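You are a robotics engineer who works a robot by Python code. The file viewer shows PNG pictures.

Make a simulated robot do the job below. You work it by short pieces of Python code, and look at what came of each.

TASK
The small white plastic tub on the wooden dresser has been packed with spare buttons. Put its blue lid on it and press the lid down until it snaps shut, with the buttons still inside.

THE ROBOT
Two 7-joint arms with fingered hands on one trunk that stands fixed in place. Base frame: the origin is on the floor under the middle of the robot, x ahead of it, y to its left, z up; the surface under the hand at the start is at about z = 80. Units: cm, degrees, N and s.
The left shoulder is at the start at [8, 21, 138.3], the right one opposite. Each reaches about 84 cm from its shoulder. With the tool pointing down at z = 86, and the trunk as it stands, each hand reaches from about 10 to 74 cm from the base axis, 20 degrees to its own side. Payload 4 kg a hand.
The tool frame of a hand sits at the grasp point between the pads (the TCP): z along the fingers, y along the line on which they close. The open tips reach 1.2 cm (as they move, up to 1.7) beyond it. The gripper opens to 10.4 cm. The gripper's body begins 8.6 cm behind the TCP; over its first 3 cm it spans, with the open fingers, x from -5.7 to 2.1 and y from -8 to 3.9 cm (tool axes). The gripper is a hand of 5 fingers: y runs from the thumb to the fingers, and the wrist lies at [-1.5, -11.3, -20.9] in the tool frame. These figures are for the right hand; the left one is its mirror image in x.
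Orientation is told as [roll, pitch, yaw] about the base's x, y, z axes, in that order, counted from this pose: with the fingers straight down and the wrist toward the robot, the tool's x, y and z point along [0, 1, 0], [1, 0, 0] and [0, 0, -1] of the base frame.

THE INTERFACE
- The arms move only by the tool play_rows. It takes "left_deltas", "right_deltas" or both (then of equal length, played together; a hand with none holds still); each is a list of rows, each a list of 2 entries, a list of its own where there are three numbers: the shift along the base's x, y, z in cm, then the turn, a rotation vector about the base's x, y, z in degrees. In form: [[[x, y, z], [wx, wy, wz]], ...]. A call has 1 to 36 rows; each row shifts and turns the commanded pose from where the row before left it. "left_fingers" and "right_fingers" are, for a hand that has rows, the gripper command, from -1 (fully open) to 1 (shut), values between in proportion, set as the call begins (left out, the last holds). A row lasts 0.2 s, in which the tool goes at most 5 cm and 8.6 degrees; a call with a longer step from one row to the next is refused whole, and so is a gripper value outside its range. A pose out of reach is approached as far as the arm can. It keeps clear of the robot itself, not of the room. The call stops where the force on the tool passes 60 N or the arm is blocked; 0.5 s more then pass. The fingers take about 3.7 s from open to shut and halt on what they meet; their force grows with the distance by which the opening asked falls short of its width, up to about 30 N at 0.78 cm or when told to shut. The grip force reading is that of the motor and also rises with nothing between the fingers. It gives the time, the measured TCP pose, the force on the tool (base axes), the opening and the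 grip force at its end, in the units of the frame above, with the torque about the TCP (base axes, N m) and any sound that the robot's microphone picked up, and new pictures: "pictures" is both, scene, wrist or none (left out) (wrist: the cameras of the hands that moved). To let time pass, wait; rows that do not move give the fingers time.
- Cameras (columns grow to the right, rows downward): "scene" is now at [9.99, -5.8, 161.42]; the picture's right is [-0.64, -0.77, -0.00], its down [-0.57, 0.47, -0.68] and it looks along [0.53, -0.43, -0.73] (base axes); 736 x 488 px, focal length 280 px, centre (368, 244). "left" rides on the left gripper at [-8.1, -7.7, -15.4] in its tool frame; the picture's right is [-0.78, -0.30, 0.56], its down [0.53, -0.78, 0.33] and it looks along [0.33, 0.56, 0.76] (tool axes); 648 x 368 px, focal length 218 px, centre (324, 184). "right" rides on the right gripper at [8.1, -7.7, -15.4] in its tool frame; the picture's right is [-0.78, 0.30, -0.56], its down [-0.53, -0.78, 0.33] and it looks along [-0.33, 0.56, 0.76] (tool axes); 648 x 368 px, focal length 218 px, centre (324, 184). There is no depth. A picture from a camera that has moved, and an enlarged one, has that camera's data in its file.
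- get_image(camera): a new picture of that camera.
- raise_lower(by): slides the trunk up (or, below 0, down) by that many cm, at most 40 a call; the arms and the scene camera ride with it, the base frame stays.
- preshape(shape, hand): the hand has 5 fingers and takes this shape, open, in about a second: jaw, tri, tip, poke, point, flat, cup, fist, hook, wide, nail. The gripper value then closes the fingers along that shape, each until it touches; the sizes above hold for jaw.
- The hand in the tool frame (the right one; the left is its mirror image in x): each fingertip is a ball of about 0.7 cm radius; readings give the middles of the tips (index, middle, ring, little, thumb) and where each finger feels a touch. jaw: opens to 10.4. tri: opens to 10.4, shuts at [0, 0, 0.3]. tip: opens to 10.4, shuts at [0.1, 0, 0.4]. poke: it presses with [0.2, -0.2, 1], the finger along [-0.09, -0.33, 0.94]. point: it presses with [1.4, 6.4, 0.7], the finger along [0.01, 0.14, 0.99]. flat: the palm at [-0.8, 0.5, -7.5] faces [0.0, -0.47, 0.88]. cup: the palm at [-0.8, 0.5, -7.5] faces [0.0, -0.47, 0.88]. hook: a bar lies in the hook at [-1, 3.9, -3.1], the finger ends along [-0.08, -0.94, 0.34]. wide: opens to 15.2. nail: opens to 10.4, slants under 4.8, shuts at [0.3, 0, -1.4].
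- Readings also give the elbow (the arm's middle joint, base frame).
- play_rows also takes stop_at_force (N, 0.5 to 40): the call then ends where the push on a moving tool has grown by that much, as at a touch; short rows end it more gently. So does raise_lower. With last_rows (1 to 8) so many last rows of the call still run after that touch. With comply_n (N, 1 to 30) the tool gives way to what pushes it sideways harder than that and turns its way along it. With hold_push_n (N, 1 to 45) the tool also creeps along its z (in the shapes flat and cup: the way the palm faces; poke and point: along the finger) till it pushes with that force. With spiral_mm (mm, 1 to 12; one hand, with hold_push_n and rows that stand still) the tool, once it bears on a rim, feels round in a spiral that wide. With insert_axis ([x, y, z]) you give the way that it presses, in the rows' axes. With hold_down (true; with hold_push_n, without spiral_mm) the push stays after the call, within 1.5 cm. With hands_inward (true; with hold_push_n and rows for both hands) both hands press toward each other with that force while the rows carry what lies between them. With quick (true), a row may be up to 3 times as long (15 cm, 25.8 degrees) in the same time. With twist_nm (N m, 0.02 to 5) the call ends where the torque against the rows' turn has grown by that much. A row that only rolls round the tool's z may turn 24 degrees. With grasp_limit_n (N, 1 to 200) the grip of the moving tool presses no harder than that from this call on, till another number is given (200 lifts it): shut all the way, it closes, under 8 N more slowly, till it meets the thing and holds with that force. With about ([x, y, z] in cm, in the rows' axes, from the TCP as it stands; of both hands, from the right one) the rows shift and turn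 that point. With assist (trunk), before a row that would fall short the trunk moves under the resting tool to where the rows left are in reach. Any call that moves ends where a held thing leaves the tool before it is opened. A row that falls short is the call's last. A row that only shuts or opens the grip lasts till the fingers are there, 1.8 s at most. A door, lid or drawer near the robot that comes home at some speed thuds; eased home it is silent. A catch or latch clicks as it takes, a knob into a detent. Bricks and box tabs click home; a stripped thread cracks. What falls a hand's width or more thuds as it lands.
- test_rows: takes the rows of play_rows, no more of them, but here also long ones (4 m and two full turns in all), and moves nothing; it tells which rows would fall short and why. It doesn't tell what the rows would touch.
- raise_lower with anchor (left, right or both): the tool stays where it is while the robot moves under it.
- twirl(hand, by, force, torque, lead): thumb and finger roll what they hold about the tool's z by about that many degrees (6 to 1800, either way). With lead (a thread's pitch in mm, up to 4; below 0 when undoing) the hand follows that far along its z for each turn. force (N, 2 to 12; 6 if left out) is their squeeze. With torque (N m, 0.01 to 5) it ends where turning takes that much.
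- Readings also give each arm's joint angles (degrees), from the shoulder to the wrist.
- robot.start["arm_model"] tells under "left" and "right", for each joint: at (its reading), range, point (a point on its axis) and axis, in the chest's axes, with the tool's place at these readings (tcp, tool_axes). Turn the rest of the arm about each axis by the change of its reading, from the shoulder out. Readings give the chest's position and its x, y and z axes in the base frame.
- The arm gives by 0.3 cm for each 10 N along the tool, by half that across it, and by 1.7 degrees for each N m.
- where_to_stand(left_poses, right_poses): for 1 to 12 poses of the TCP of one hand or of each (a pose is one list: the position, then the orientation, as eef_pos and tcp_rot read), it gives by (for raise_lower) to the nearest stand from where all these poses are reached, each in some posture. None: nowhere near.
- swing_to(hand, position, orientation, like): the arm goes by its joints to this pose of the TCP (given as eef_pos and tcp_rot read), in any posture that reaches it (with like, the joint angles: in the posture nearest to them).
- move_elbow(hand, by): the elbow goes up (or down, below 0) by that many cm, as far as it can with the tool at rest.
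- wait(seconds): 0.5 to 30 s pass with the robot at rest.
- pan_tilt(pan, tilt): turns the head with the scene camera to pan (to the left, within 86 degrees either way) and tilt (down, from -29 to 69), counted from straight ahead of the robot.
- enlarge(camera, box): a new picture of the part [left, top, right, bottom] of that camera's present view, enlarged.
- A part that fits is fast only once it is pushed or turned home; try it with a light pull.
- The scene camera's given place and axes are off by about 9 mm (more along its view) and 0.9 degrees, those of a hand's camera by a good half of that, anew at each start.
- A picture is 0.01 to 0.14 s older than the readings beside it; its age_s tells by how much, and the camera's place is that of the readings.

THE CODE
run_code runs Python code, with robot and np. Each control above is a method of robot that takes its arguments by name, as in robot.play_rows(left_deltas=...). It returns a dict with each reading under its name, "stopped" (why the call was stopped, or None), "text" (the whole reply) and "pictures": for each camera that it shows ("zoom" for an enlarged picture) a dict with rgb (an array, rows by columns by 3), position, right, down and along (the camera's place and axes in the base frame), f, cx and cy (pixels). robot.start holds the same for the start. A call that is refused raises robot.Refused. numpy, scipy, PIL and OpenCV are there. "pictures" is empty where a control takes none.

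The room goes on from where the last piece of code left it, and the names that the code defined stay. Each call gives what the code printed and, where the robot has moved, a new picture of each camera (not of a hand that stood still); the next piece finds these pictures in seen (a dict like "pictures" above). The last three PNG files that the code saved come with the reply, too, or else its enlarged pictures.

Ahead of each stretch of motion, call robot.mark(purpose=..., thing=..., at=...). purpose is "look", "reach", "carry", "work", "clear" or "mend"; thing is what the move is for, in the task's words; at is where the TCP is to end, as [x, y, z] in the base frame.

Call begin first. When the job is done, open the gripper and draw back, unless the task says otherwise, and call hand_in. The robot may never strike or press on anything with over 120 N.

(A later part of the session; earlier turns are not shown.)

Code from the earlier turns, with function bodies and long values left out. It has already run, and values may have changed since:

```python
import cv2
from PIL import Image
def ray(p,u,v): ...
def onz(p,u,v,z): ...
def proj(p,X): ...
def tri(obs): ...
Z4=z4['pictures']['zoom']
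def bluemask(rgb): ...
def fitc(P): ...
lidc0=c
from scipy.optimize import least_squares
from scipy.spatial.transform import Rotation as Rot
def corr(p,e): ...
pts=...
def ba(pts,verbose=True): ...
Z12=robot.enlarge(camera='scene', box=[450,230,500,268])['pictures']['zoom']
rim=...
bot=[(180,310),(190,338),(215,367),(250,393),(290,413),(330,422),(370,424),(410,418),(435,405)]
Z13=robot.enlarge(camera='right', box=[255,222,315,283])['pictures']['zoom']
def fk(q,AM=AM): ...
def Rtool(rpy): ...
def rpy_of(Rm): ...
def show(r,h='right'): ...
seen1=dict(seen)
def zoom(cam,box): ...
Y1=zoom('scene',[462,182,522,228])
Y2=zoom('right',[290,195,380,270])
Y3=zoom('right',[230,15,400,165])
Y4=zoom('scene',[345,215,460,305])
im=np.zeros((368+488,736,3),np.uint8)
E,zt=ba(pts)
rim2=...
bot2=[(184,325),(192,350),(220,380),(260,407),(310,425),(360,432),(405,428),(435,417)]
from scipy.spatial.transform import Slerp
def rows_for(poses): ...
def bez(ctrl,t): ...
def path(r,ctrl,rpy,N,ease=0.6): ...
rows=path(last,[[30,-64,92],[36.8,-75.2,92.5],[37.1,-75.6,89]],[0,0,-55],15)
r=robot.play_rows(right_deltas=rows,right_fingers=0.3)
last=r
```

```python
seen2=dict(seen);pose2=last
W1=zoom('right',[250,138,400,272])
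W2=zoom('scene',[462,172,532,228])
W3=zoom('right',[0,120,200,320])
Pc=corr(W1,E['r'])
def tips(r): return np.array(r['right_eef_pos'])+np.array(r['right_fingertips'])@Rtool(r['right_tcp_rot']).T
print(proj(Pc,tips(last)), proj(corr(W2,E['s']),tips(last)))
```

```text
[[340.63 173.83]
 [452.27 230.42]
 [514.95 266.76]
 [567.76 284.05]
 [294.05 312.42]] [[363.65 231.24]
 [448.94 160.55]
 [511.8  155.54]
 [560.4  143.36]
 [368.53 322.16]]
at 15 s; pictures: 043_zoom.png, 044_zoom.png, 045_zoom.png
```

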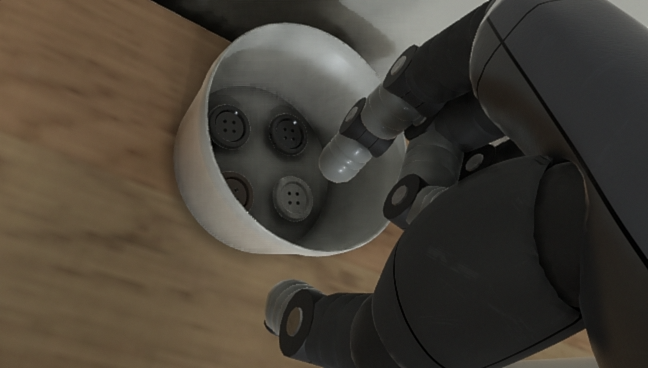

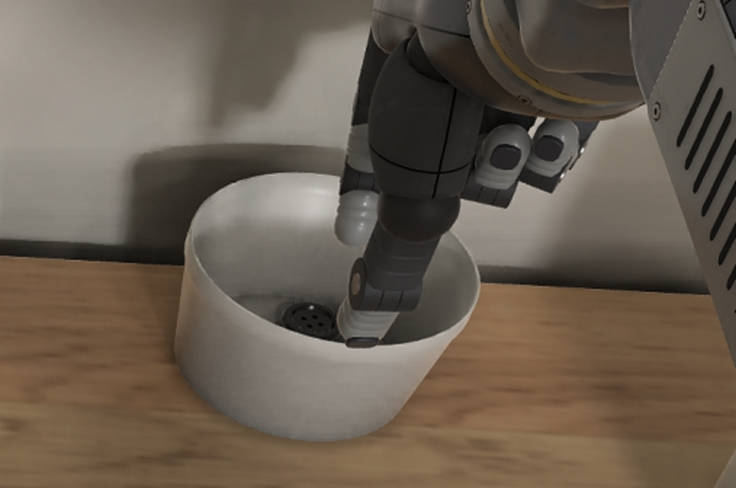

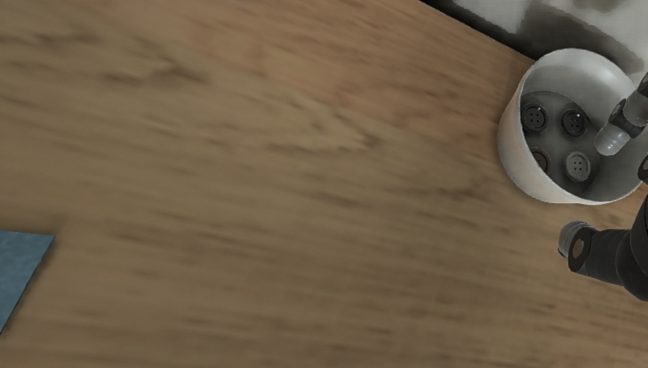

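```python
pts['c3'][0].append(('r',W3,54.5,236))
pts['btn']=([('r',W1,287,133),('s',Z12,353,256),('s',Y1,353,286),('s',W2,311,318)],None)
T=tips(pose2)
known=[('r',W1,338,164,T[0],3),('r',W1,288,304,T[4],4),('s',W2,356,226,T[0],3),('s',W2,360,323,T[4],3)]
rim3=[(207,110),(210,78),(222,52),(245,32),(280,23),(315,28),(350,46),(378,73),(380,233),(355,250),(325,256),(295,249),(262,227),(235,195),(215,155)]
bot3=[(174,155),(177,185),(190,213),(210,236),(235,250),(260,254)]
rim4=[(186,245),(196,210),(230,184),(285,173),(335,177),(468,252),(480,285),(468,318),(435,339),(390,348),(300,339),(250,317),(205,280)]
bot4=[(174,345),(184,375),(215,406),(260,429),(315,440),(360,438),(385,428)]
tubobs=[('s',Z12,rim,bot),('s',Y1,rim2,bot2),('r',W1,rim3,bot3),('s',W2,rim4,bot4)]
def ba2():
    names=list(pts)
    X0=np.array([tri([o[1:] for o in pts[n][0]])[0] for n in names])
    def res(x):
        E={'s':x[0:6],'r':x[6:12],'l':x[12:18]};zt=x[18];cx,cy,h,r1,r0=x[19:24];X=x[24:].reshape(-1,3);r=[]
        r+=list(E['s']/[.5,.5,.9,.55,.55,.55])+list(E['r']/[.3,.3,.4,.3,.3,.3])+list(E['l']/[.3,.3,.4,.3,.3,.3])+[(zt-80)/1.]
        for n,Xi in zip(names,X):
            for cam,p,u,v in pts[n][0]:
                r+=list((proj(corr(p,E[cam]),Xi)-[u,v])/np.hypot(1.0,p['f']*0.001))
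            if pts[n][1] is not None: r.append((Xi[2]-zt-pts[n][1])/0.1)
        for cam,p,u,v,Xk,sg in known: r+=list((proj(corr(p,E[cam]),Xk)-[u,v])/sg)
        for cam,p,ri,bo in tubobs:
            Pc=corr(p,E[cam])
            r+=[(np.linalg.norm(onz(Pc,u,v,zt+h)[:2]-[cx,cy])-r1)/0.15 for u,v in ri]
            r+=[(np.linalg.norm(onz(Pc,u,v,zt)[:2]-[cx,cy])-r0)/0.15 for u,v in bo]
        return np.array(r)
    s=least_squares(res,np.r_[np.zeros(18),80,40,-80,5,5,4.2,X0.ravel()])
    x=s.x;C=np.linalg.inv(s.jac.T@s.jac)
    print('cost',s.cost,len(s.fun),'zt,tub',x[18:24],np.sqrt(np.diag(C))[18:24]);print(x[:18].reshape(3,6))
    return {'s':x[0:6],'r':x[6:12],'l':x[12:18]},x[18],x[19:24]
E,zt,tubp=ba2()
for cam,p,ri,bo in tubobs:
    Pc=corr(p,E[cam]);print(cam,fitc(np.array([onz(Pc,u,v,zt+tubp[2]) for u,v in ri])))
```

```text
cost 22.873375690709043 215 zt,tub [ 80.39  39.75 -79.92   4.99   4.92   4.18] [0.12 0.06 0.12 0.09 0.02 0.08]
[[ 0.44 -0.25  1.79  0.01 -0.5   0.18]
 [-0.24  0.32  0.17 -0.16  0.29  0.02]
 [ 0.31 -0.11 -0.25 -0.13  0.55 -0.27]]
s (array([ 39.77, -79.88]), np.float64(4.901665617136443), np.float64(0.044694980615987825))
s (array([ 39.78, -79.94]), np.float64(4.912244385518215), np.float64(0.037058199317035356))
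r (array([ 39.71, -80.  ]), np.float64(4.956301042213387), np.float64(0.060282636729431884))
s (array([ 39.76, -79.84]), np.float64(4.951749547059126), np.float64(0.026323323133694957))
at 15 s; pictures: none, as the robot has not moved
```

```python
robot.mark(purpose='reach',thing='white plastic tub',at=[37.0,-76.05,84.3])
rows=path(last,[[37.0,-76.05,87],[37.0,-76.05,84.3]],[0,0,-55],5)
r=robot.play_rows(right_deltas=rows);show(r);last=r
Z0=[[0,0,0],[0,0,0]]
if np.linalg.norm(r['right_contact_force'])<2.5:
    r=robot.play_rows(right_deltas=[Z0],right_fingers=1,grasp_limit_n=8);show(r);last=r
V=zoom('right',[250,118,400,272])
```

```text
max step 1.25 0.11
time: 16.2
right_eef_pos: [37.0, -76.19, 84.29]
right_tcp_rot: [0.1, -0.1, -55.1]
right_contact_force: [0.6, 0.1, 0.4]
right_wrist_torque: [0.0, -0.03, 0.01]
right_opening: 3.6
right_gripper_force: 0.0
right_shape: tip
right_fingertips: [[-0.02, 2.45, 0.33], [-0.89, -0.45, -4.79], [-2.47, -0.8, -5.52], [-3.64, -0.8, -6.19], [0.01, -2.56, 0.26]]
right_joint angles: [-92.3, -61.4, 120.6, 50.2, 42.7, -55.3, 10.9]
right_elbow: [7.25, -46.95, 102.56]
right joints allow a turn about the tool's z of: [50.0, -40.0]
trunk travel left (down, up): [-55.8, 28.2]
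chest position: [0.3, -0.19, 118.34]
chest axes: [[1.0, 0.0, -0.0019], [0.0, 1.0, 0.0021], [0.0019, -0.0021, 1.0]]
head pan, tilt: [-39.4, 47.1]
time: 18.3
right_eef_pos: [36.96, -76.21, 84.33]
right_tcp_rot: [0.0, -0.2, -55.1]
right_contact_force: [0.4, -0.5, -1.0]
right_mean force: [-0.02, -0.27, 0.0]
right_wrist_torque: [-0.04, -0.01, 0.02]
right_opening: 0.0
right_gripper_force: 7.7
right_shape: tip
right_fingertips: [[0.22, 0.22, 0.33], [-0.88, -0.39, -5.25], [-2.52, -0.76, -5.99], [-3.57, -0.75, -6.58], [0.08, -1.05, 0.31]]
right_touch: [[0.24, -0.23, 0.39], -, -, -, [0.11, -0.64, 0.21]]
right_joint angles: [-92.2, -61.4, 120.5, 50.3, 42.6, -55.4, 10.9]
right_elbow: [7.25, -46.95, 102.56]
right joints allow a turn about the tool's z of: [50.0, -40.0]
trunk travel left (down, up): [-55.8, 28.2]
chest position: [0.29, -0.18, 118.34]
chest axes: [[1.0, 0.0, -0.0018], [0.0, 1.0, 0.002], [0.0018, -0.002, 1.0]]
head pan, tilt: [-39.4, 47.1]
at 18 s; pictures: scene, right, 048_zoom.png
```

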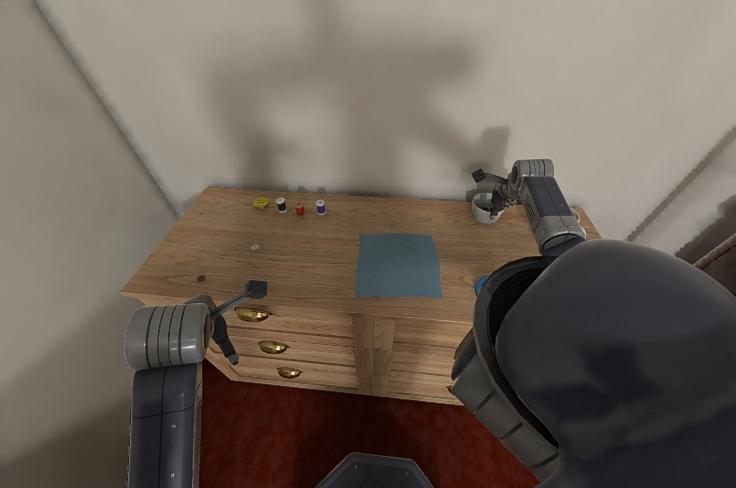

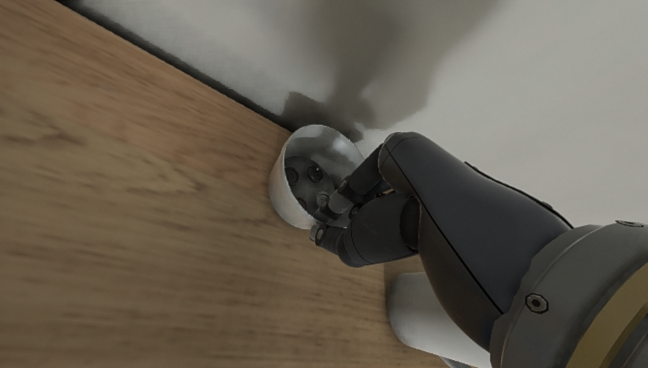

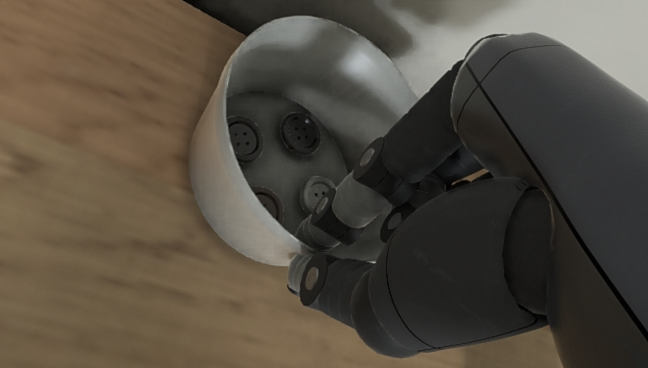

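```python
V2=zoom('scene',[455,175,525,231])
ri=[(226,95),(228,68),(243,40),(270,21),(300,15),(335,22),(370,43),(400,72),(417,97),(230,135),(245,178),(268,214),(290,234)]
bo=[(189,165),(193,195),(207,222),(228,246),(255,262),(280,266)]
Pc=corr(V,E['r'])
print(fitc(np.array([onz(Pc,u,v,zt+5) for u,v in ri])),fitc(np.array([onz(Pc,u,v,zt) for u,v in bo])))
```

```text
(array([ 40.35, -78.81]), np.float64(4.876392415070433), np.float64(0.043622507629131856)) (array([ 40.21, -78.54]), np.float64(3.973995411457551), np.float64(0.0157987136031059))
at 18 s; pictures: 050_zoom.png
```

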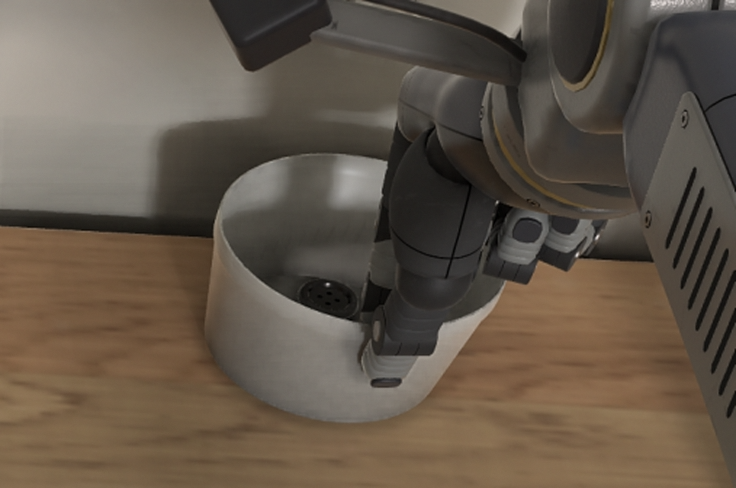

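```python
p=np.array(last['right_eef_pos']);q=p+[-2.75,2.1,0]
robot.mark(purpose='carry',thing='white plastic tub',at=[float(a) for a in q])
rows=path(last,[(p+q)/2+[0,0,0.25],q],last['right_tcp_rot'],7)
r=robot.play_rows(right_deltas=rows);show(r);last=r
V=zoom('right',[250,118,400,272]);V2=zoom('scene',[455,180,525,236])
```

```text
max step 0.64 0.0
time: 20.1
right_eef_pos: [34.34, -74.04, 84.18]
right_tcp_rot: [0.0, -0.2, -55.1]
right_contact_force: [-0.7, 0.0, 0.0]
right_wrist_torque: [-0.05, 0.0, -0.02]
right_opening: 0.0
right_gripper_force: 8.4
right_shape: tip
right_fingertips: [[0.17, 0.26, 0.33], [-0.93, -0.19, -5.95], [-2.48, -0.45, -6.47], [-3.67, -0.51, -7.09], [0.08, -1.05, 0.31]]
right_touch: [[0.19, -0.15, 0.51], -, -, -, [0.11, -0.59, 0.32]]
right_joint angles: [-85.4, -57.0, 119.9, 60.9, 39.8, -59.1, 11.9]
right_elbow: [4.25, -45.41, 100.96]
right joints allow a turn about the tool's z of: [70.0, -50.0]
trunk travel left (down, up): [-55.8, 28.2]
chest position: [0.27, -0.27, 118.14]
chest axes: [[1.0, 0.0, -0.0017], [0.0, 1.0, 0.0019], [0.0017, -0.0019, 1.0]]
head pan, tilt: [-39.4, 47.1]
at 20 s; pictures: scene, right, 052_zoom.png, 053_zoom.png
```

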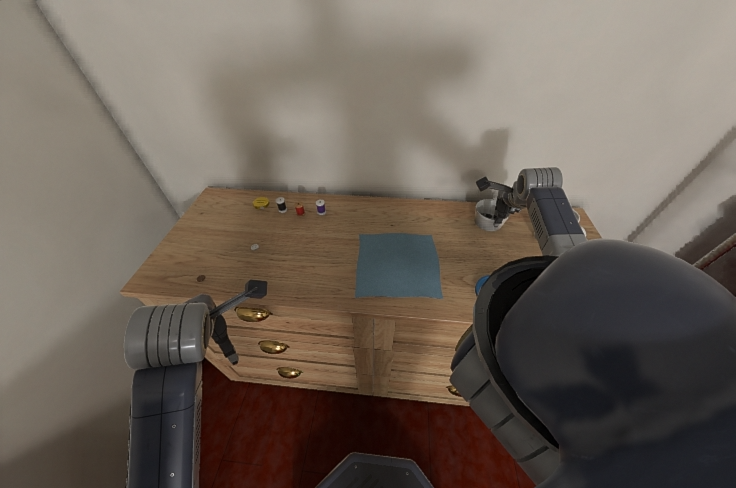

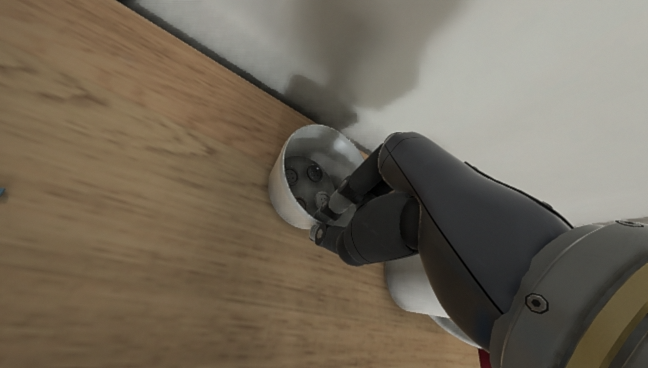

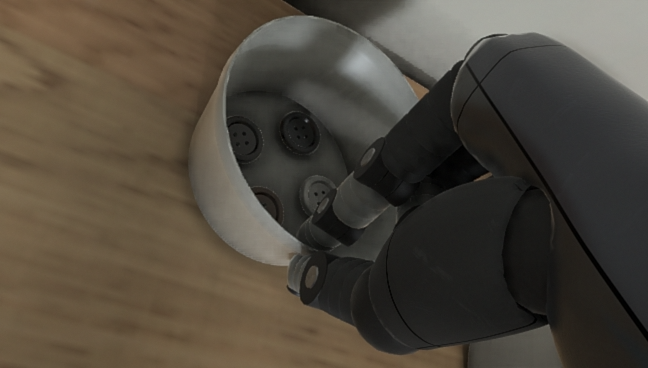

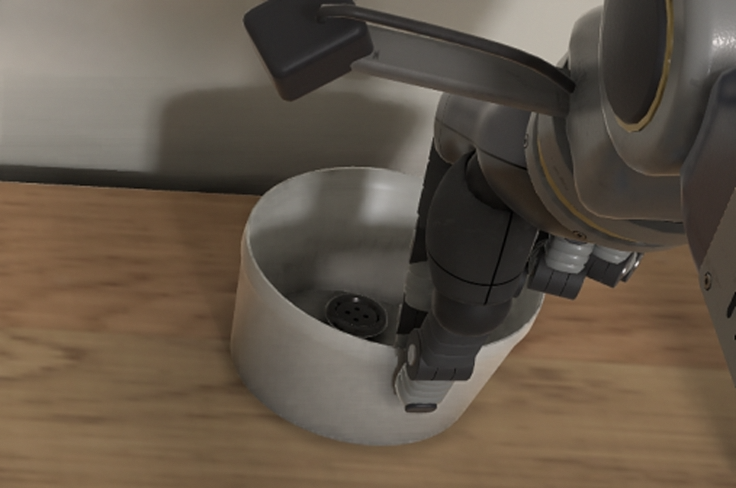

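```python
p=np.array(last['right_eef_pos'])
robot.mark(purpose='clear',thing='white plastic tub',at=[float(p[0]-0.3),float(p[1]+0.4),89.0])
r=robot.play_rows(right_deltas=[Z0],right_fingers=0.35);last=r;print(r['right_opening'],r.get('right_touch'),r['stopped'])
rows=path(last,[p+[0,0,3],[p[0]-0.3,p[1]+0.4,89]],last['right_tcp_rot'],4)
r=robot.play_rows(right_deltas=rows);show(r);last=r;pose3=r
U1=zoom('right',[235,138,385,272]);U2=zoom('scene',[455,180,525,236])
for h in (0.4,0.8): print(fitc(np.array([onz(corr(Z4,E['r']),u+.5,v+.5,zt+h) for u,v in lidc0])))
```

```text
3.37 None None
max step 1.59 0.0
time: 23.1
right_eef_pos: [34.04, -73.69, 89.11]
right_tcp_rot: [0.1, -0.2, -55.1]
right_contact_force: [-1.1, 0.9, 0.1]
right_wrist_torque: [-0.02, -0.02, -0.01]
right_opening: 3.37
right_gripper_force: 0.1
right_shape: tip
right_fingertips: [[0.0, 2.39, 0.47], [-0.83, -0.38, -4.77], [-2.5, -0.71, -5.55], [-3.72, -0.8, -6.26], [0.02, -2.5, 0.35]]
right_joint angles: [-84.0, -61.1, 120.7, 65.8, 42.0, -65.6, 13.6]
right_elbow: [3.07, -46.58, 102.92]
right joints allow a turn about the tool's z of: [70.0, -50.0]
trunk travel left (down, up): [-55.8, 28.2]
chest position: [0.27, -0.27, 118.14]
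chest axes: [[1.0, 0.0, -0.0017], [0.0, 1.0, 0.0019], [0.0017, -0.0019, 1.0]]
head pan, tilt: [-39.4, 47.1]
(array([ 20.54, -55.74]), np.float64(5.285224209076984), np.float64(0.055304538443919034))
(array([ 20.43, -55.58]), np.float64(5.237388598361354), np.float64(0.054803987044934596))
at 23 s; pictures: scene, right, 057_zoom.png, 058_zoom.png
```

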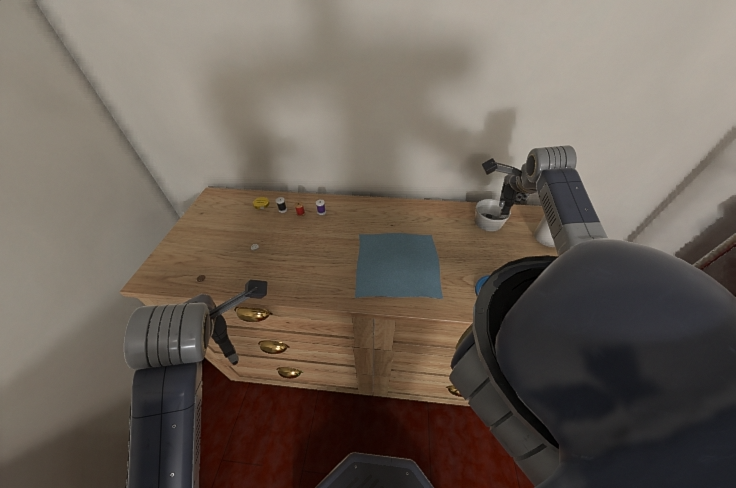

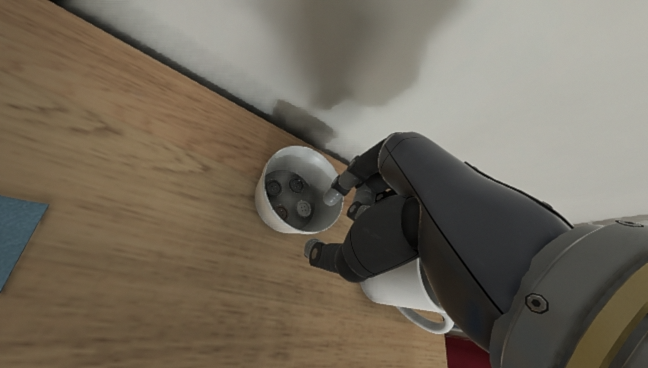

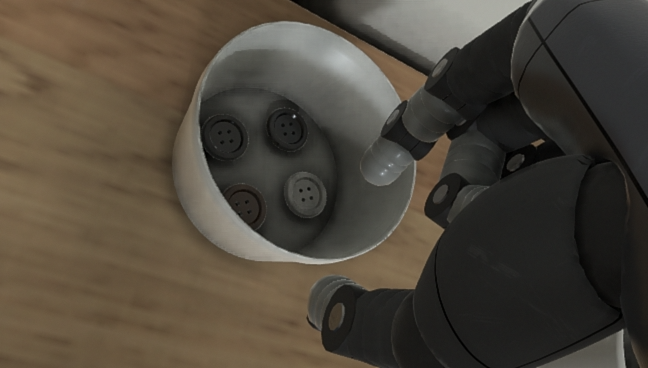

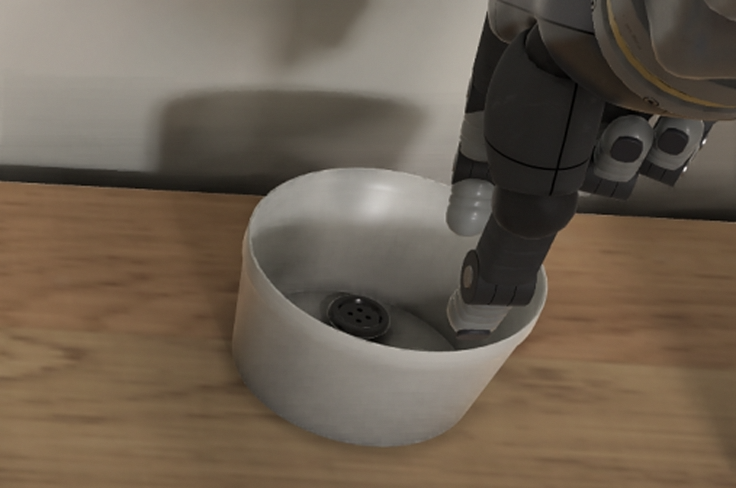

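```python
U3=zoom('right',[245,140,355,240]);U4=zoom('right',[0,170,120,260])
ri5=[(200,110),(203,77),(217,50),(243,30),(280,21),(320,27),(355,46),(385,76),(403,107),(416,170),(411,202),(395,232),(368,253),(330,263),(295,257),(262,238),(232,207),(210,165),(202,138)]
bo5=[(172,163),(176,192),(190,222),(212,245),(240,259),(265,262)]
Pc=corr(U1,E['r'])
print(fitc(np.array([onz(Pc,u,v,zt+5) for u,v in ri5])),fitc(np.array([onz(Pc,u,v,zt) for u,v in bo5])))
for yaw in (-60,-70,-80):
    rows=path(last,[[27,-64,90],[20.5,-55.7,87]],[0,0,yaw],9)
    rows+= [[[0,0,-2.8],[0,0,0]]]*2
    print(yaw,robot.test_rows(right_deltas=rows)['text'])
```

```text
(array([ 37.55, -76.53]), np.float64(4.882626460397904), np.float64(0.07739380112020594)) (array([ 37.49, -76.28]), np.float64(3.980980927119498), np.float64(0.009416055757079971))
max step 3.26 0.71
-60 every row is in reach
right fingertips at the last pose, as now bent (base frame): [[21.6, -57.8, 81.1], [19.5, -55.8, 86.2], [17.9, -56.3, 87.1], [16.8, -56.8, 87.7], [19.2, -53.6, 81.2]]
max step 3.26 2.15
-70 every row is in reach
right fingertips at the last pose, as now bent (base frame): [[21.2, -58.0, 81.1], [19.5, -55.6, 86.2], [17.8, -55.9, 87.1], [16.7, -56.2, 87.7], [19.6, -53.4, 81.2]]
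max step 3.26 3.59
-80 every row is in reach
right fingertips at the last pose, as now bent (base frame): [[20.8, -58.1, 81.1], [19.5, -55.5, 86.2], [17.9, -55.4, 87.1], [16.7, -55.6, 87.7], [20.0, -53.3, 81.2]]
at 23 s; pictures: scene, 060_zoom.png, 061_zoom.png
```

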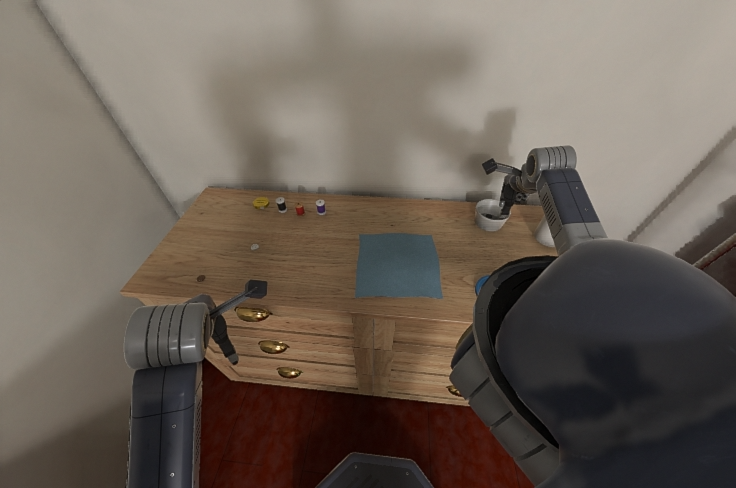

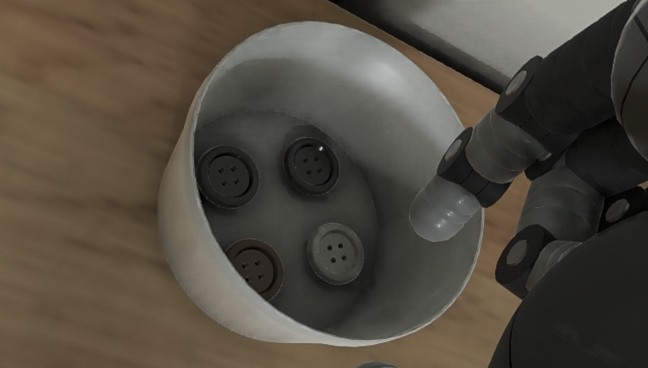

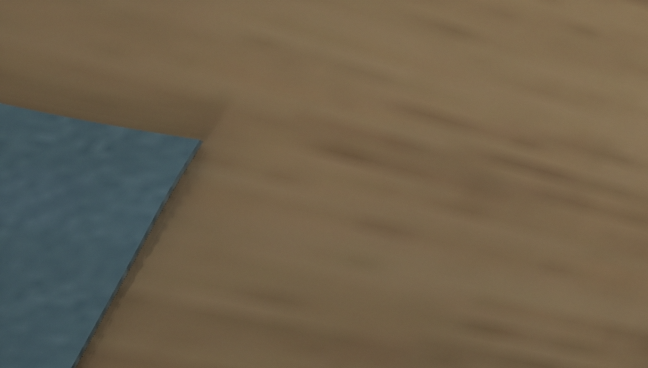

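```python
robot.mark(purpose='reach',thing='blue lid',at=[20.8,-55.6,81.5])
rows=path(last,[[27,-64,90],[20.8,-55.6,86]],[0,0,-70],9)
r=robot.play_rows(right_deltas=rows,right_fingers=-1);print(r['stopped'])
r=robot.preshape(shape='wide',hand='right');show(r);last=r;pose4=r
Q1=zoom('right',[240,140,400,330])
```

```text
max step 3.26 2.15
None
time: 26.3
right_eef_pos: [20.79, -55.64, 86.14]
right_tcp_rot: [0.0, -0.1, -70.1]
right_contact_force: [0.1, -0.5, 0.5]
right_wrist_torque: [0.0, -0.03, 0.01]
right_opening: 15.15
right_gripper_force: 0.0
right_shape: wide
right_fingertips: [[0.63, 8.16, -1.4], [-1.19, 7.99, -1.18], [-2.73, 7.42, -1.23], [-4.72, 6.98, -2.91], [0.14, -8.26, -1.47]]
right_joint angles: [-39.4, -27.8, 98.3, 117.4, 15.9, -83.8, 23.0]
right_elbow: [-3.67, -28.35, 91.57]
trunk travel left (down, up): [-55.8, 28.2]
chest position: [0.09, -0.16, 118.26]
chest axes: [[1.0, 0.0, -0.0013], [0.0, 1.0, 0.0012], [0.0013, -0.0012, 1.0]]
head pan, tilt: [-39.4, 47.1]
at 26 s; pictures: scene, right, 068_zoom.png
```

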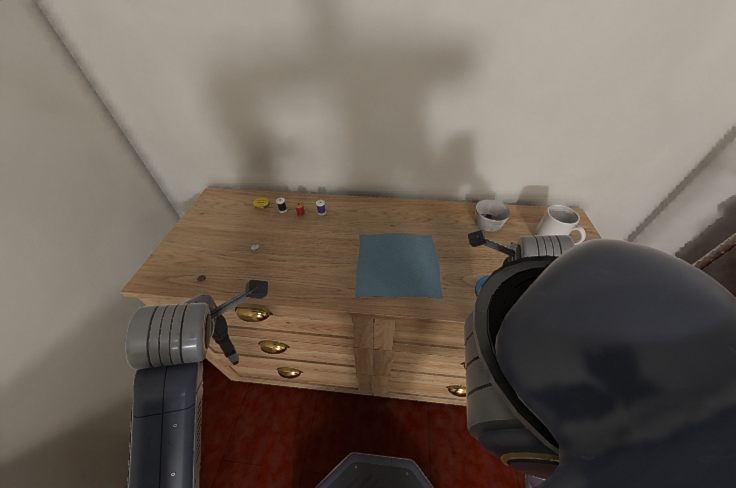

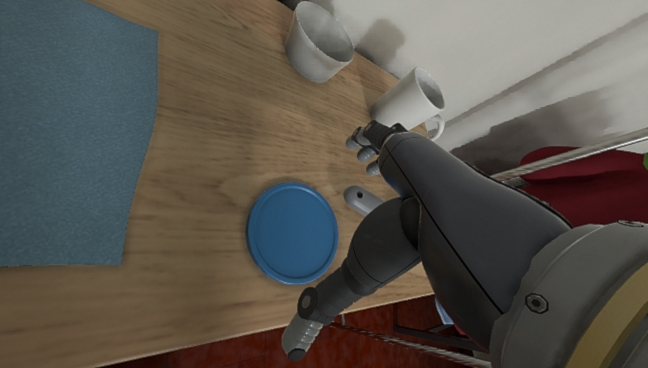

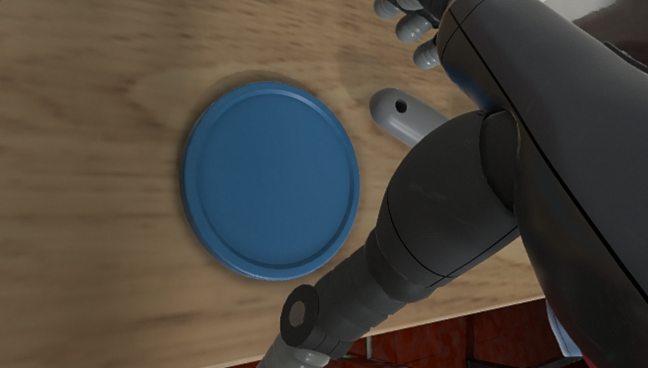

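```python
seen4=dict(seen)
Q2=zoom('right',[230,175,380,292]);Q3=zoom('right',[255,0,385,90]);Q4=zoom('right',[100,0,210,70]);Q5=zoom('right',[70,230,180,300]);Q6=zoom('scene',[462,192,522,238])
def grid(ims,name,cols=2):
    h=max(i.shape[0] for i in ims);w=max(i.shape[1] for i in ims);rws=(len(ims)+cols-1)//cols
    im=np.zeros((h*rws,w*cols,3),np.uint8)
    for k,i in enumerate(ims): im[k//cols*h:k//cols*h+i.shape[0],k%cols*w:k%cols*w+i.shape[1]]=i
    Image.fromarray(im).save(name)
Image.fromarray(cv2.resize(Q2['rgb'],None,fx=2,fy=2,interpolation=cv2.INTER_CUBIC)).save('a.png')
grid([Q3['rgb'],Q4['rgb'],Q5['rgb']],'b.png');Image.fromarray(Q6['rgb']).save('c.png')
Pc=corr(Q1,E['r'])
for h in (1,2,3): print(h,onz(Pc,389,107,zt+h),onz(Pc,430,130,zt+h))
```

```text
1 [ 18.52 -64.81  81.39] [ 15.04 -66.56  81.39]
2 [ 18.88 -63.83  82.39] [ 15.58 -65.49  82.39]
3 [ 19.25 -62.85  83.39] [ 16.12 -64.42  83.39]
at 26 s; pictures: a.png, b.png, c.png
```

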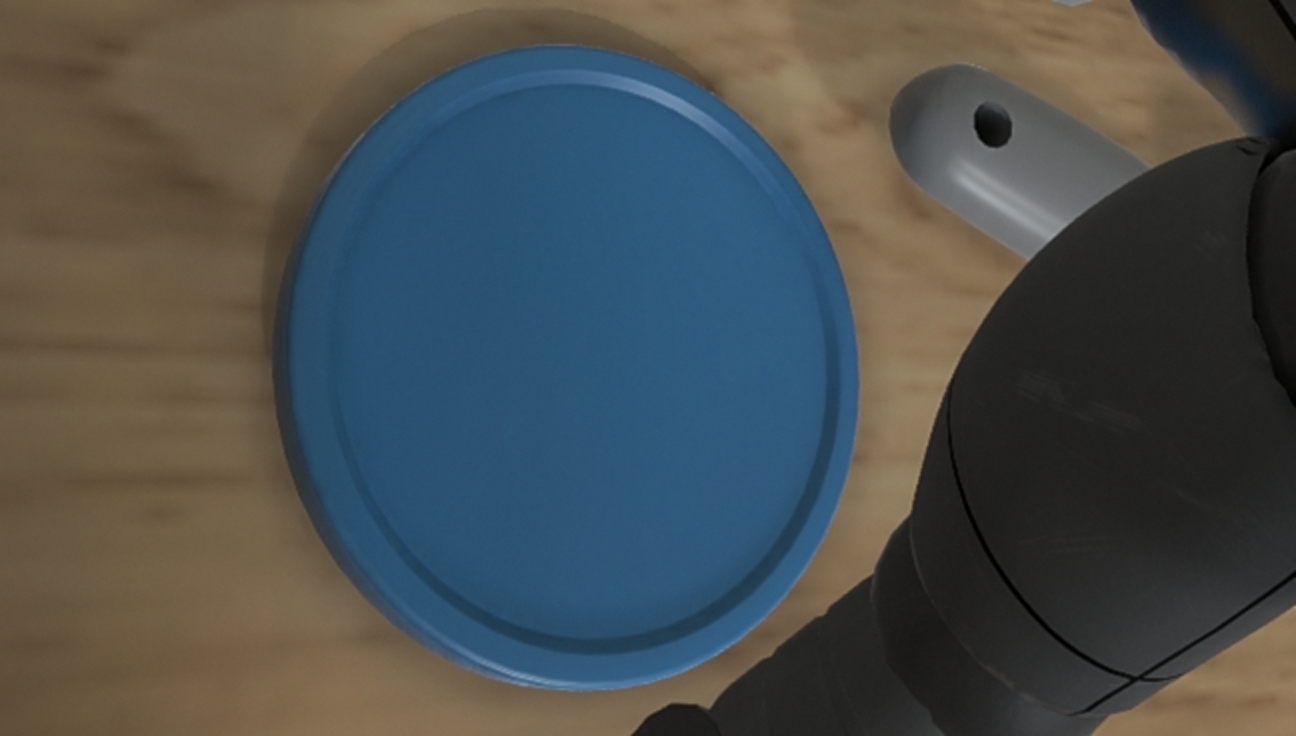

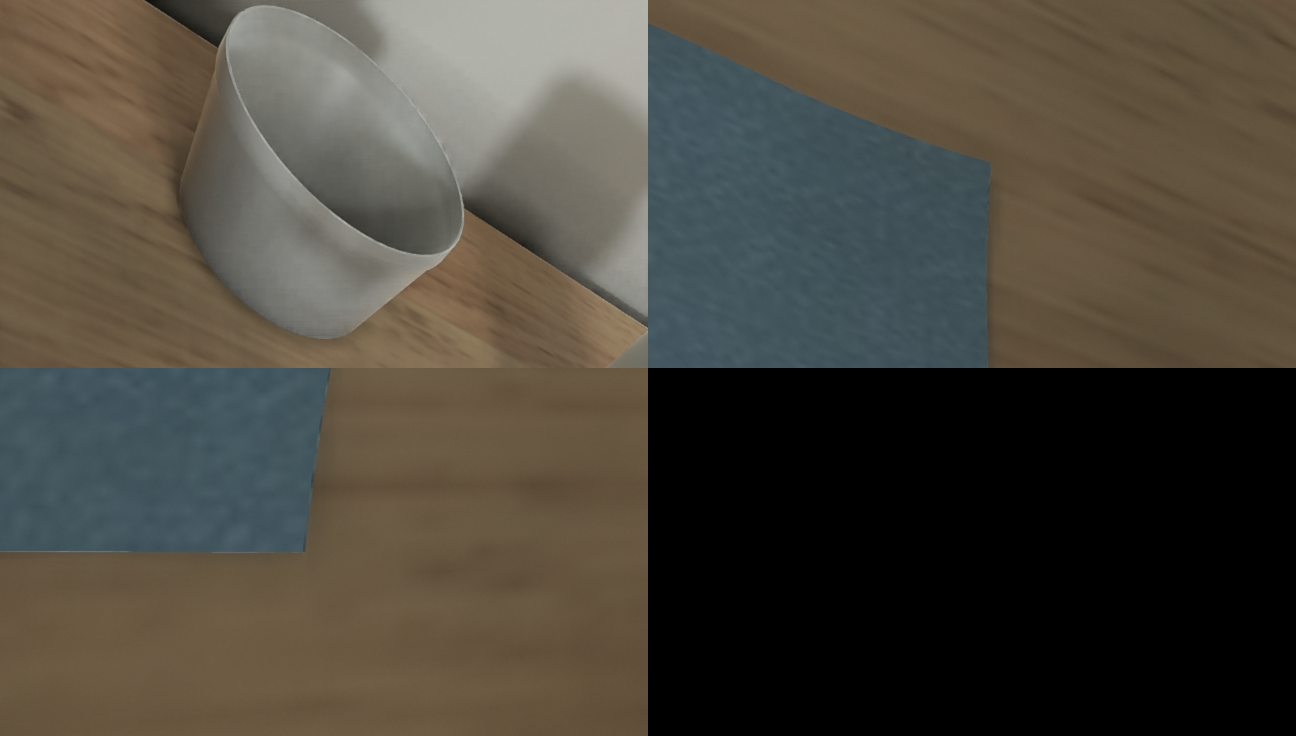

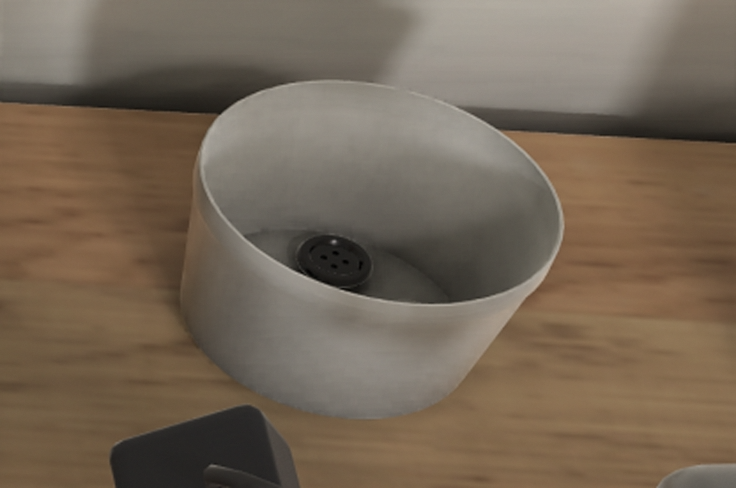

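```python
pts['c3'][0].extend([('r',Q4,342,162),('r',U4,200.5,140.5)]);pts['c4'][0].append(('r',Q5,304,184))
pts['btn2']=([('r',U3,312,165),('s',Q6,334.5,259.5),('s',U2,358.5,315)],None)
T=tips(pose3);known+=[('r',U1,380,166,T[0],3),('r',U1,328,299,T[4],4),('s',U2,467,215,T[0],3),('s',U2,470,318,T[4],4)]
ri6=[(226,45),(233,18),(262,5),(300,13),(345,39),(390,78),(430,128),(456,178),(464,212),(457,243),(425,257),(385,246),(335,214),(290,170),(250,115),(232,75)]
bo6=[(180,198),(187,230),(210,268),(245,303),(285,329),(320,339),(345,333)]
ri7=[(201,158),(212,122),(250,94),(325,80),(400,88),(470,114),(525,152),(557,195),(564,228),(554,262),(525,288),(480,303),(430,306),(370,299),(310,281),(255,251),(218,213),(204,183)]
bo7=[(180,305),(190,335),(220,367),(265,396),(315,414),(365,420),(410,414),(440,401)]
def contour(p,step=25,excl=None):
    m=cv2.morphologyEx(bluemask(p['rgb']),cv2.MORPH_CLOSE,np.ones((5,5),np.uint8))
    c=max(cv2.findContours(m,cv2.RETR_EXTERNAL,cv2.CHAIN_APPROX_NONE)[0],key=cv2.contourArea)[:,0,:]+0.5
    return c[::step]
lidq=np.array([(273,380),(283,280),(325,185),(395,103),(480,57),(565,44),(650,60),(740,115),(810,205),(848,305),(859,400),(843,510),(795,600),(720,662),(650,686),(590,691),(510,684),(440,656),(370,603),(315,530),(285,455)])/2
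lidobs=[('r',Q2,lidq),('r',Z13,contour(Z13,45)),('r',Y2,np.array([(250,330),(230,290),(218,240),(217,190),(227,140),(250,93),(285,62),(320,45),(350,40),(390,46)]))]
tubobs2=[('r',U1,ri5,bo5),('r',Q3,ri6,bo6),('s',Q6,ri7,bo7)]
def rays(p,uv):
    uv=np.array(uv,float);return np.array(p['along'])+np.outer((uv[:,0]-p['cx'])/p['f'],p['right'])+np.outer((uv[:,1]-p['cy'])/p['f'],p['down'])
def onzs(p,uv,z):
    d=rays(p,uv);return p['position']+d*((z-p['position'][2])/d[:,2])[:,None]
def ba3():
    names=list(pts)
    X0=np.array([tri([o[1:] for o in pts[n][0]])[0] for n in names])
    def res(x):
        E={'s':x[0:6],'r':x[6:12],'l':x[12:18]};zt=x[18];cx,cy,h,r1,r0,c2x,c2y,lx,ly,lr,lh=x[19:30];X=x[30:].reshape(-1,3);r=[]
        r+=list(E['s']/[.5,.5,1.2,.55,.55,.55])+list(E['r']/[.3,.3,.6,.35,.35,.35])+list(E['l']/[.3,.3,.6,.35,.35,.35])+[(zt-80)/1.]
        for n,Xi in zip(names,X):
            for cam,p,u,v in pts[n][0]:
                r+=list((proj(corr(p,E[cam]),Xi)-[u,v])/np.hypot(1.0,p['f']*0.0015))
            if pts[n][1] is not None: r.append((Xi[2]-zt-pts[n][1])/0.15)
        for cam,p,u,v,Xk,sg in known: r+=list((proj(corr(p,E[cam]),Xk)-[u,v])/sg/1.5)
        for obs,c in ((tubobs,[cx,cy]),(tubobs2,[c2x,c2y])):
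          for cam,p,ri,bo in obs:
            Pc=corr(p,E[cam]);sg=0.15 if cam=='r' else 0.3
            r+=list((np.linalg.norm(onzs(Pc,ri,zt+h)[:,:2]-c,axis=1)-r1)/sg)
            r+=list((np.linalg.norm(onzs(Pc,bo,zt)[:,:2]-c,axis=1)-r0)/sg)
        for cam,p,uv in lidobs:
            Pc=corr(p,E[cam])
            r+=list((np.min([np.linalg.norm(onzs(Pc,uv,zt+lh*t)[:,:2]-[lx,ly],axis=1) for t in (0,.5,1)],0)-lr)/0.12)
        return np.array(r)
    s=least_squares(res,np.r_[np.zeros(18),80,40,-80,5,5,4.2,37.5,-76.5,20.5,-55.7,5.2,0.8,X0.ravel()])
    x=s.x;C=np.linalg.inv(s.jac.T@s.jac)
    print('cost',s.cost,len(s.fun),'\n',x[18:30],'\n',np.sqrt(np.diag(C))[18:30]);print(x[:18].reshape(3,6))
    for n,Xi in zip(names,x[30:].reshape(-1,3)):print(n,Xi)
    return {'s':x[0:6],'r':x[6:12],'l':x[12:18]},x[18],x[19:30]
E,zt,G=ba3()
for cam,p,ri,bo in tubobs+tubobs2:
    Pc=corr(p,E[cam]);print(cam,fitc(onzs(Pc,ri,zt+G[2])))
top=np.array([(291,380),(297,280),(330,187),(395,105),(480,58),(565,46),(650,62),(740,117),(808,206),(846,305),(857,400),(841,510),(793,600),(720,660),(650,683),(590,686),(510,673),(440,640),(375,583),(325,510),(300,445)])/2
for h in (0.6,0.8,1.0):print(h,fitc(onzs(corr(Q2,E['r']),top,zt+h)))
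print('hole',tri([(corr(Q2,E['r']),993/2,124/2),(corr(seen1['right'],E['r']),396.5,273.5)]))
```

```text
cost 35.471243885866684 359 
 [ 80.17  39.59 -79.98   5.16   4.85   4.04  37.37 -76.64  20.6  -56.
   5.22   0.62] 
 [0.1  0.05 0.08 0.07 0.02 0.06 0.05 0.08 0.04 0.05 0.04 0.15]
[[ 0.57 -0.5   2.39 -0.12 -0.38  0.29]
 [-0.21  0.38  0.58 -0.37  0.41  0.15]
 [ 0.61 -0.31 -0.01 -0.03  0.78 -0.16]]
wb [ 73.98 -16.19  80.38]
bb [72.59 -0.68 80.43]
c1 [ 42.2  -28.14  80.22]
c2 [ 58.75 -42.52  80.27]
c3 [ 44.71 -59.01  80.29]
c4 [ 28.09 -44.63  80.23]
knot [ 55.45 -52.81  80.1 ]
knot2 [99.4  -9.1  80.18]
sp1 [ 83.87 -30.38  84.4 ]
sp2 [ 78.25 -33.9   84.4 ]
sp3 [ 74.64 -39.55  84.41]
btn [ 40.32 -82.04  80.83]
btn2 [ 38.58 -78.56  80.74]
s (array([ 39.64, -79.97]), np.float64(4.872367735271042), np.float64(0.04533092811095815))
s (array([ 39.64, -79.93]), np.float64(4.872441135303268), np.float64(0.037562973323612275))
r (array([ 39.54, -80.05]), np.float64(4.885226578212263), np.float64(0.05933326822484286))
s (array([ 39.62, -79.83]), np.float64(4.911798320638074), np.float64(0.027367542227122225))
r (array([ 37.39, -76.61]), np.float64(4.8152253186827805), np.float64(0.07595130332274819))
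r (array([ 37.35, -76.67]), np.float64(4.852768792069972), np.float64(0.03523734358077024))
s (array([ 37.34, -76.63]), np.float64(4.8894444539003254), np.float64(0.0312360462848738))
0.6 (array([ 20.62, -56.03]), np.float64(5.193720945742348), np.float64(0.05457380031743276))
0.8 (array([ 20.67, -55.92]), np.float64(5.142180642550377), np.float64(0.054032232866262395))
1.0 (array([ 20.72, -55.82]), np.float64(5.090640339358663), np.float64(0.05349066541509037))
hole (array([ 18.65, -63.34,  83.56]), [np.float64(0.07525252483815595), np.float64(0.07525252483815817)])
at 26 s; pictures: none, as the robot has not moved
```

```python
def corr(p,e):
    B=np.stack([p['right'],p['down'],p['along']],1).astype(float)
    U,_,Vt=np.linalg.svd(B);B=U@Vt
    q=dict(p);q['position']=np.array(p['position'])+B@e[:3]
    B2=B@Rot.from_rotvec(np.radians(e[3:6])).as_matrix()
    q['right'],q['down'],q['along']=B2.T
    q['k']=e[6:8] if len(e)>6 else (0,0)
    return q
def rays(p,uv):
    uv=np.atleast_2d(np.array(uv,float));x=(uv-[p['cx'],p['cy']])/p['f'];s,k=p.get('k',(0,0))
    x=x*((1+s)*(1+k*(x**2).sum(1)))[:,None]
    return np.array(p['along'])+np.outer(x[:,0],p['right'])+np.outer(x[:,1],p['down'])
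def ray(p,u,v):
    d=rays(p,[u,v])[0];return np.array(p['position'],float),d/np.linalg.norm(d)
def proj(p,X):
    d=np.array(X,float)-np.array(p['position']); zz=d@np.array(p['along']);s,k=p.get('k',(0,0))
    x=np.stack([d@np.array(p['right'])/zz,d@np.array(p['down'])/zz],-1)/(1+s);y=x.copy()
    for _ in range(8): y=x/(1+k*(y**2).sum(-1,keepdims=True))
    return y*p['f']+[p['cx'],p['cy']]
def ba4():
    names=list(pts)
    X0=np.array([tri([o[1:] for o in pts[n][0]])[0] for n in names])
    def res(x):
        E={'s':x[0:8],'r':x[8:16],'l':x[16:24]};zt=x[24];cx,cy,h,r1,r0,c2x,c2y,lx,ly,lr,lh=x[25:36];X=x[36:].reshape(-1,3);r=[]
        r+=list(E['s']/[.5,.5,1.2,.55,.55,.55,.02,.05])+list(E['r']/[.3,.3,.6,.35,.35,.35,.02,.05])+list(E['l']/[.3,.3,.6,.35,.35,.35,.02,.05])+[(zt-80)/1.]
        for n,Xi in zip(names,X):
            for cam,p,u,v in pts[n][0]:
                r+=list((proj(corr(p,E[cam]),Xi)-[u,v])/np.hypot(1.0,p['f']*0.0015))
            if pts[n][1] is not None: r.append((Xi[2]-zt-pts[n][1])/0.15)
        for cam,p,u,v,Xk,sg in known: r+=list((proj(corr(p,E[cam]),Xk)-[u,v])/sg/1.5)
        for obs,c in ((tubobs,[cx,cy]),(tubobs2,[c2x,c2y])):
          for cam,p,ri,bo in obs:
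            Pc=corr(p,E[cam]);sg=0.1 if cam=='r' else 0.2
            r+=list((np.linalg.norm(onzs(Pc,ri,zt+h)[:,:2]-c,axis=1)-r1)/sg)
            r+=list((np.linalg.norm(onzs(Pc,bo,zt)[:,:2]-c,axis=1)-r0)/sg)
        for cam,p,uv in lidobs:
            Pc=corr(p,E[cam])
            r+=list((np.min([np.linalg.norm(onzs(Pc,uv,zt+lh*t)[:,:2]-[lx,ly],axis=1) for t in (0,.5,1)],0)-lr)/0.1)
        return np.array(r)
    s=least_squares(res,np.r_[np.zeros(24),80,40,-80,5,5,4.2,37.5,-76.5,20.5,-55.7,5.2,0.8,X0.ravel()])
    x=s.x;C=np.linalg.inv(s.jac.T@s.jac)
    print('cost',s.cost,len(s.fun),'\n',x[24:36],'\n',np.sqrt(np.diag(C))[24:36]);print(np.array2string(x[:24].reshape(3,8),precision=3))
    return {'s':x[0:8],'r':x[8:16],'l':x[16:24]},x[24],x[25:36]
E3,zt3,G3=E,zt,G
E,zt,G=ba4()
for cam,p,ri,bo in tubobs+tubobs2:
    Pc=corr(p,E[cam]);P=onzs(Pc,ri,zt+G[2]);c,rr,sd=fitc(P);print(cam,c,round(rr,2),round(sd,3))
    a=np.degrees(np.arctan2(*(P[:,:2]-c).T[::-1]));o=np.argsort(a);print('   ',[(int(a[i]),round(float(np.linalg.norm(P[i,:2]-c)-rr),2)) for i in o])
for h in (0.6,0.8,1.0):print(h,fitc(onzs(corr(Q2,E['r']),top,zt+h)))
print('hole',tri([(corr(Q2,E['r']),993/2,124/2),(corr(seen1['right'],E['r']),396.5,273.5)]))
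```

```text
cost 47.572651813667555 365 
 [ 80.17  39.58 -80.     5.12   4.85   4.06  37.37 -76.65  20.61 -55.99
   5.21   0.65] 
 [0.09 0.05 0.07 0.05 0.02 0.05 0.05 0.07 0.04 0.05 0.04 0.14]
[[ 0.461 -0.586  1.767 -0.187 -0.289  0.297 -0.006 -0.011]
 [-0.218  0.398  0.596 -0.355  0.405  0.13  -0.002  0.001]
 [ 0.619 -0.311 -0.033  0.022  0.871 -0.12  -0.002 -0.001]]
s [ 39.62 -79.98] 4.86 0.046
    [(-163, 0.08), (-146, 0.04), (-128, -0.0), (-107, -0.11), (-85, -0.07), (-63, 0.0), (-44, 0.04), (-30, 0.05), (-10, 0.0), (15, -0.02), (37, 0.03), (53, 0.02), (70, -0.01), (89, -0.02), (107, -0.05), (126, -0.04), (145, -0.03), (162, 0.03), (179, 0.04)]
s [ 39.63 -79.95] 4.86 0.036
    [(-165, 0.05), (-148, 0.02), (-130, -0.02), (-107, -0.05), (-85, 0.02), (-64, 0.03), (-42, 0.01), (-25, 0.01), (-5, -0.05), (17, -0.03), (37, 0.0), (49, 0.03), (66, 0.04), (86, 0.04), (105, -0.0), (125, -0.07), (144, -0.05), (160, -0.0), (178, 0.03)]
r [ 39.54 -80.07] 4.88 0.059
    [(-174, -0.07), (-75, 0.03), (-54, -0.02), (-31, -0.05), (-10, -0.03), (11, 0.05), (29, 0.09), (44, 0.05), (59, -0.04), (79, -0.09), (98, -0.09), (116, -0.02), (134, 0.07), (149, 0.09), (166, 0.01)]
s [ 39.61 -79.86] 4.9 0.027
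    [(-171, 0.04), (-147, 0.02), (-126, -0.02), (-57, -0.02), (-36, 0.01), (-10, 0.0), (15, -0.02), (41, 0.05), (64, -0.03), (90, -0.02), (112, 0.03), (146, -0.05), (167, -0.0)]
r [ 37.39 -76.62] 4.81 0.076
    [(-167, 0.06), (-148, 0.02), (-130, -0.04), (-96, -0.09), (-77, -0.06), (-54, -0.03), (-33, 0.01), (-10, 0.04), (10, 0.09), (27, 0.13), (42, 0.07), (57, -0.07), (70, -0.1), (81, -0.14), (101, -0.09), (119, -0.02), (135, 0.06), (152, 0.09), (172, 0.06)]
r [ 37.35 -76.67] 4.85 0.037
    [(-165, 0.03), (-141, 0.01), (-121, -0.03), (-95, -0.05), (-68, -0.02), (-44, -0.01), (-21, 0.03), (0, 0.03), (24, 0.05), (43, 0.03), (58, -0.02), (75, -0.05), (99, -0.08), (120, -0.02), (143, 0.03), (165, 0.06)]
s [ 37.34 -76.66] 4.88 0.035
    [(-168, 0.04), (-149, -0.0), (-133, -0.02), (-110, -0.04), (-86, -0.03), (-62, 0.01), (-37, 0.0), (-9, 0.05), (13, 0.04), (33, -0.04), (46, -0.04), (62, -0.0), (82, 0.03), (102, -0.01), (120, -0.05), (139, -0.04), (155, 0.03), (173, 0.06)]
0.6 (array([ 20.62, -56.03]), np.float64(5.184541512085631), np.float64(0.05404091413664723))
0.8 (array([ 20.67, -55.92]), np.float64(5.133053711511369), np.float64(0.053504232579862664))
1.0 (array([ 20.72, -55.82]), np.float64(5.08156591093686), np.float64(0.0529675510230775))
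hole (array([ 18.67, -63.32,  83.55]), [np.float64(0.07955447963385436), np.float64(0.07955447963387016)])
at 26 s; pictures: none, as the robot has not moved
```

```python
robot.mark(purpose='reach',thing='blue lid',at=[20.8,-55.7,81.1])
rows=path(last,[[20.82,-55.72,85.8],[20.82,-55.72,82.6]],[0,0,-35],8)
t=robot.test_rows(right_deltas=rows)['text'];print(t)
if t.startswith('every'):
    r=robot.play_rows(right_deltas=rows,right_fingers=-0.52);show(r);last=r
    print(tips(r))
    A1=zoom('right',[230,130,400,330])
```

```text
max step 0.71 5.62
every row is in reach
right fingertips at the last pose, as now bent (base frame): [[27.8, -59.9, 84.0], [26.6, -61.3, 83.8], [25.3, -62.1, 83.8], [23.8, -63.5, 85.5], [14.0, -50.8, 84.1]]
time: 28.4
right_eef_pos: [20.89, -55.58, 82.54]
right_tcp_rot: [0.0, 0.2, -35.0]
right_contact_force: [-0.4, 0.1, 0.6]
right_wrist_torque: [-0.01, -0.01, -0.01]
right_opening: 11.39
right_gripper_force: 0.1
right_shape: wide
right_fingertips: [[0.54, 6.44, -0.01], [-1.12, 6.49, 0.13], [-2.7, 6.62, -0.32], [-4.36, 6.3, -2.25], [0.06, -6.47, -0.19]]
right_joint angles: [-32.3, -35.8, 95.1, 106.1, 48.1, -70.6, -17.6]
right_elbow: [-7.93, -28.52, 93.82]
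right joints allow a turn about the tool's z of: [100.0, -140.0]
trunk travel left (down, up): [-55.8, 28.2]
chest position: [0.08, -0.17, 118.28]
chest axes: [[1.0, 0.0, -0.0012], [0.0, 1.0, 0.0014], [0.0012, -0.0014, 1.0]]
head pan, tilt: [-39.4, 47.1]
[[ 26.48 -58.83  82.53]
 [ 25.56 -60.22  82.39]
 [ 24.77 -61.59  82.84]
 [ 23.56 -62.77  84.77]
 [ 15.63 -51.82  82.75]]
at 28 s; pictures: scene, right, 077_zoom.png
```

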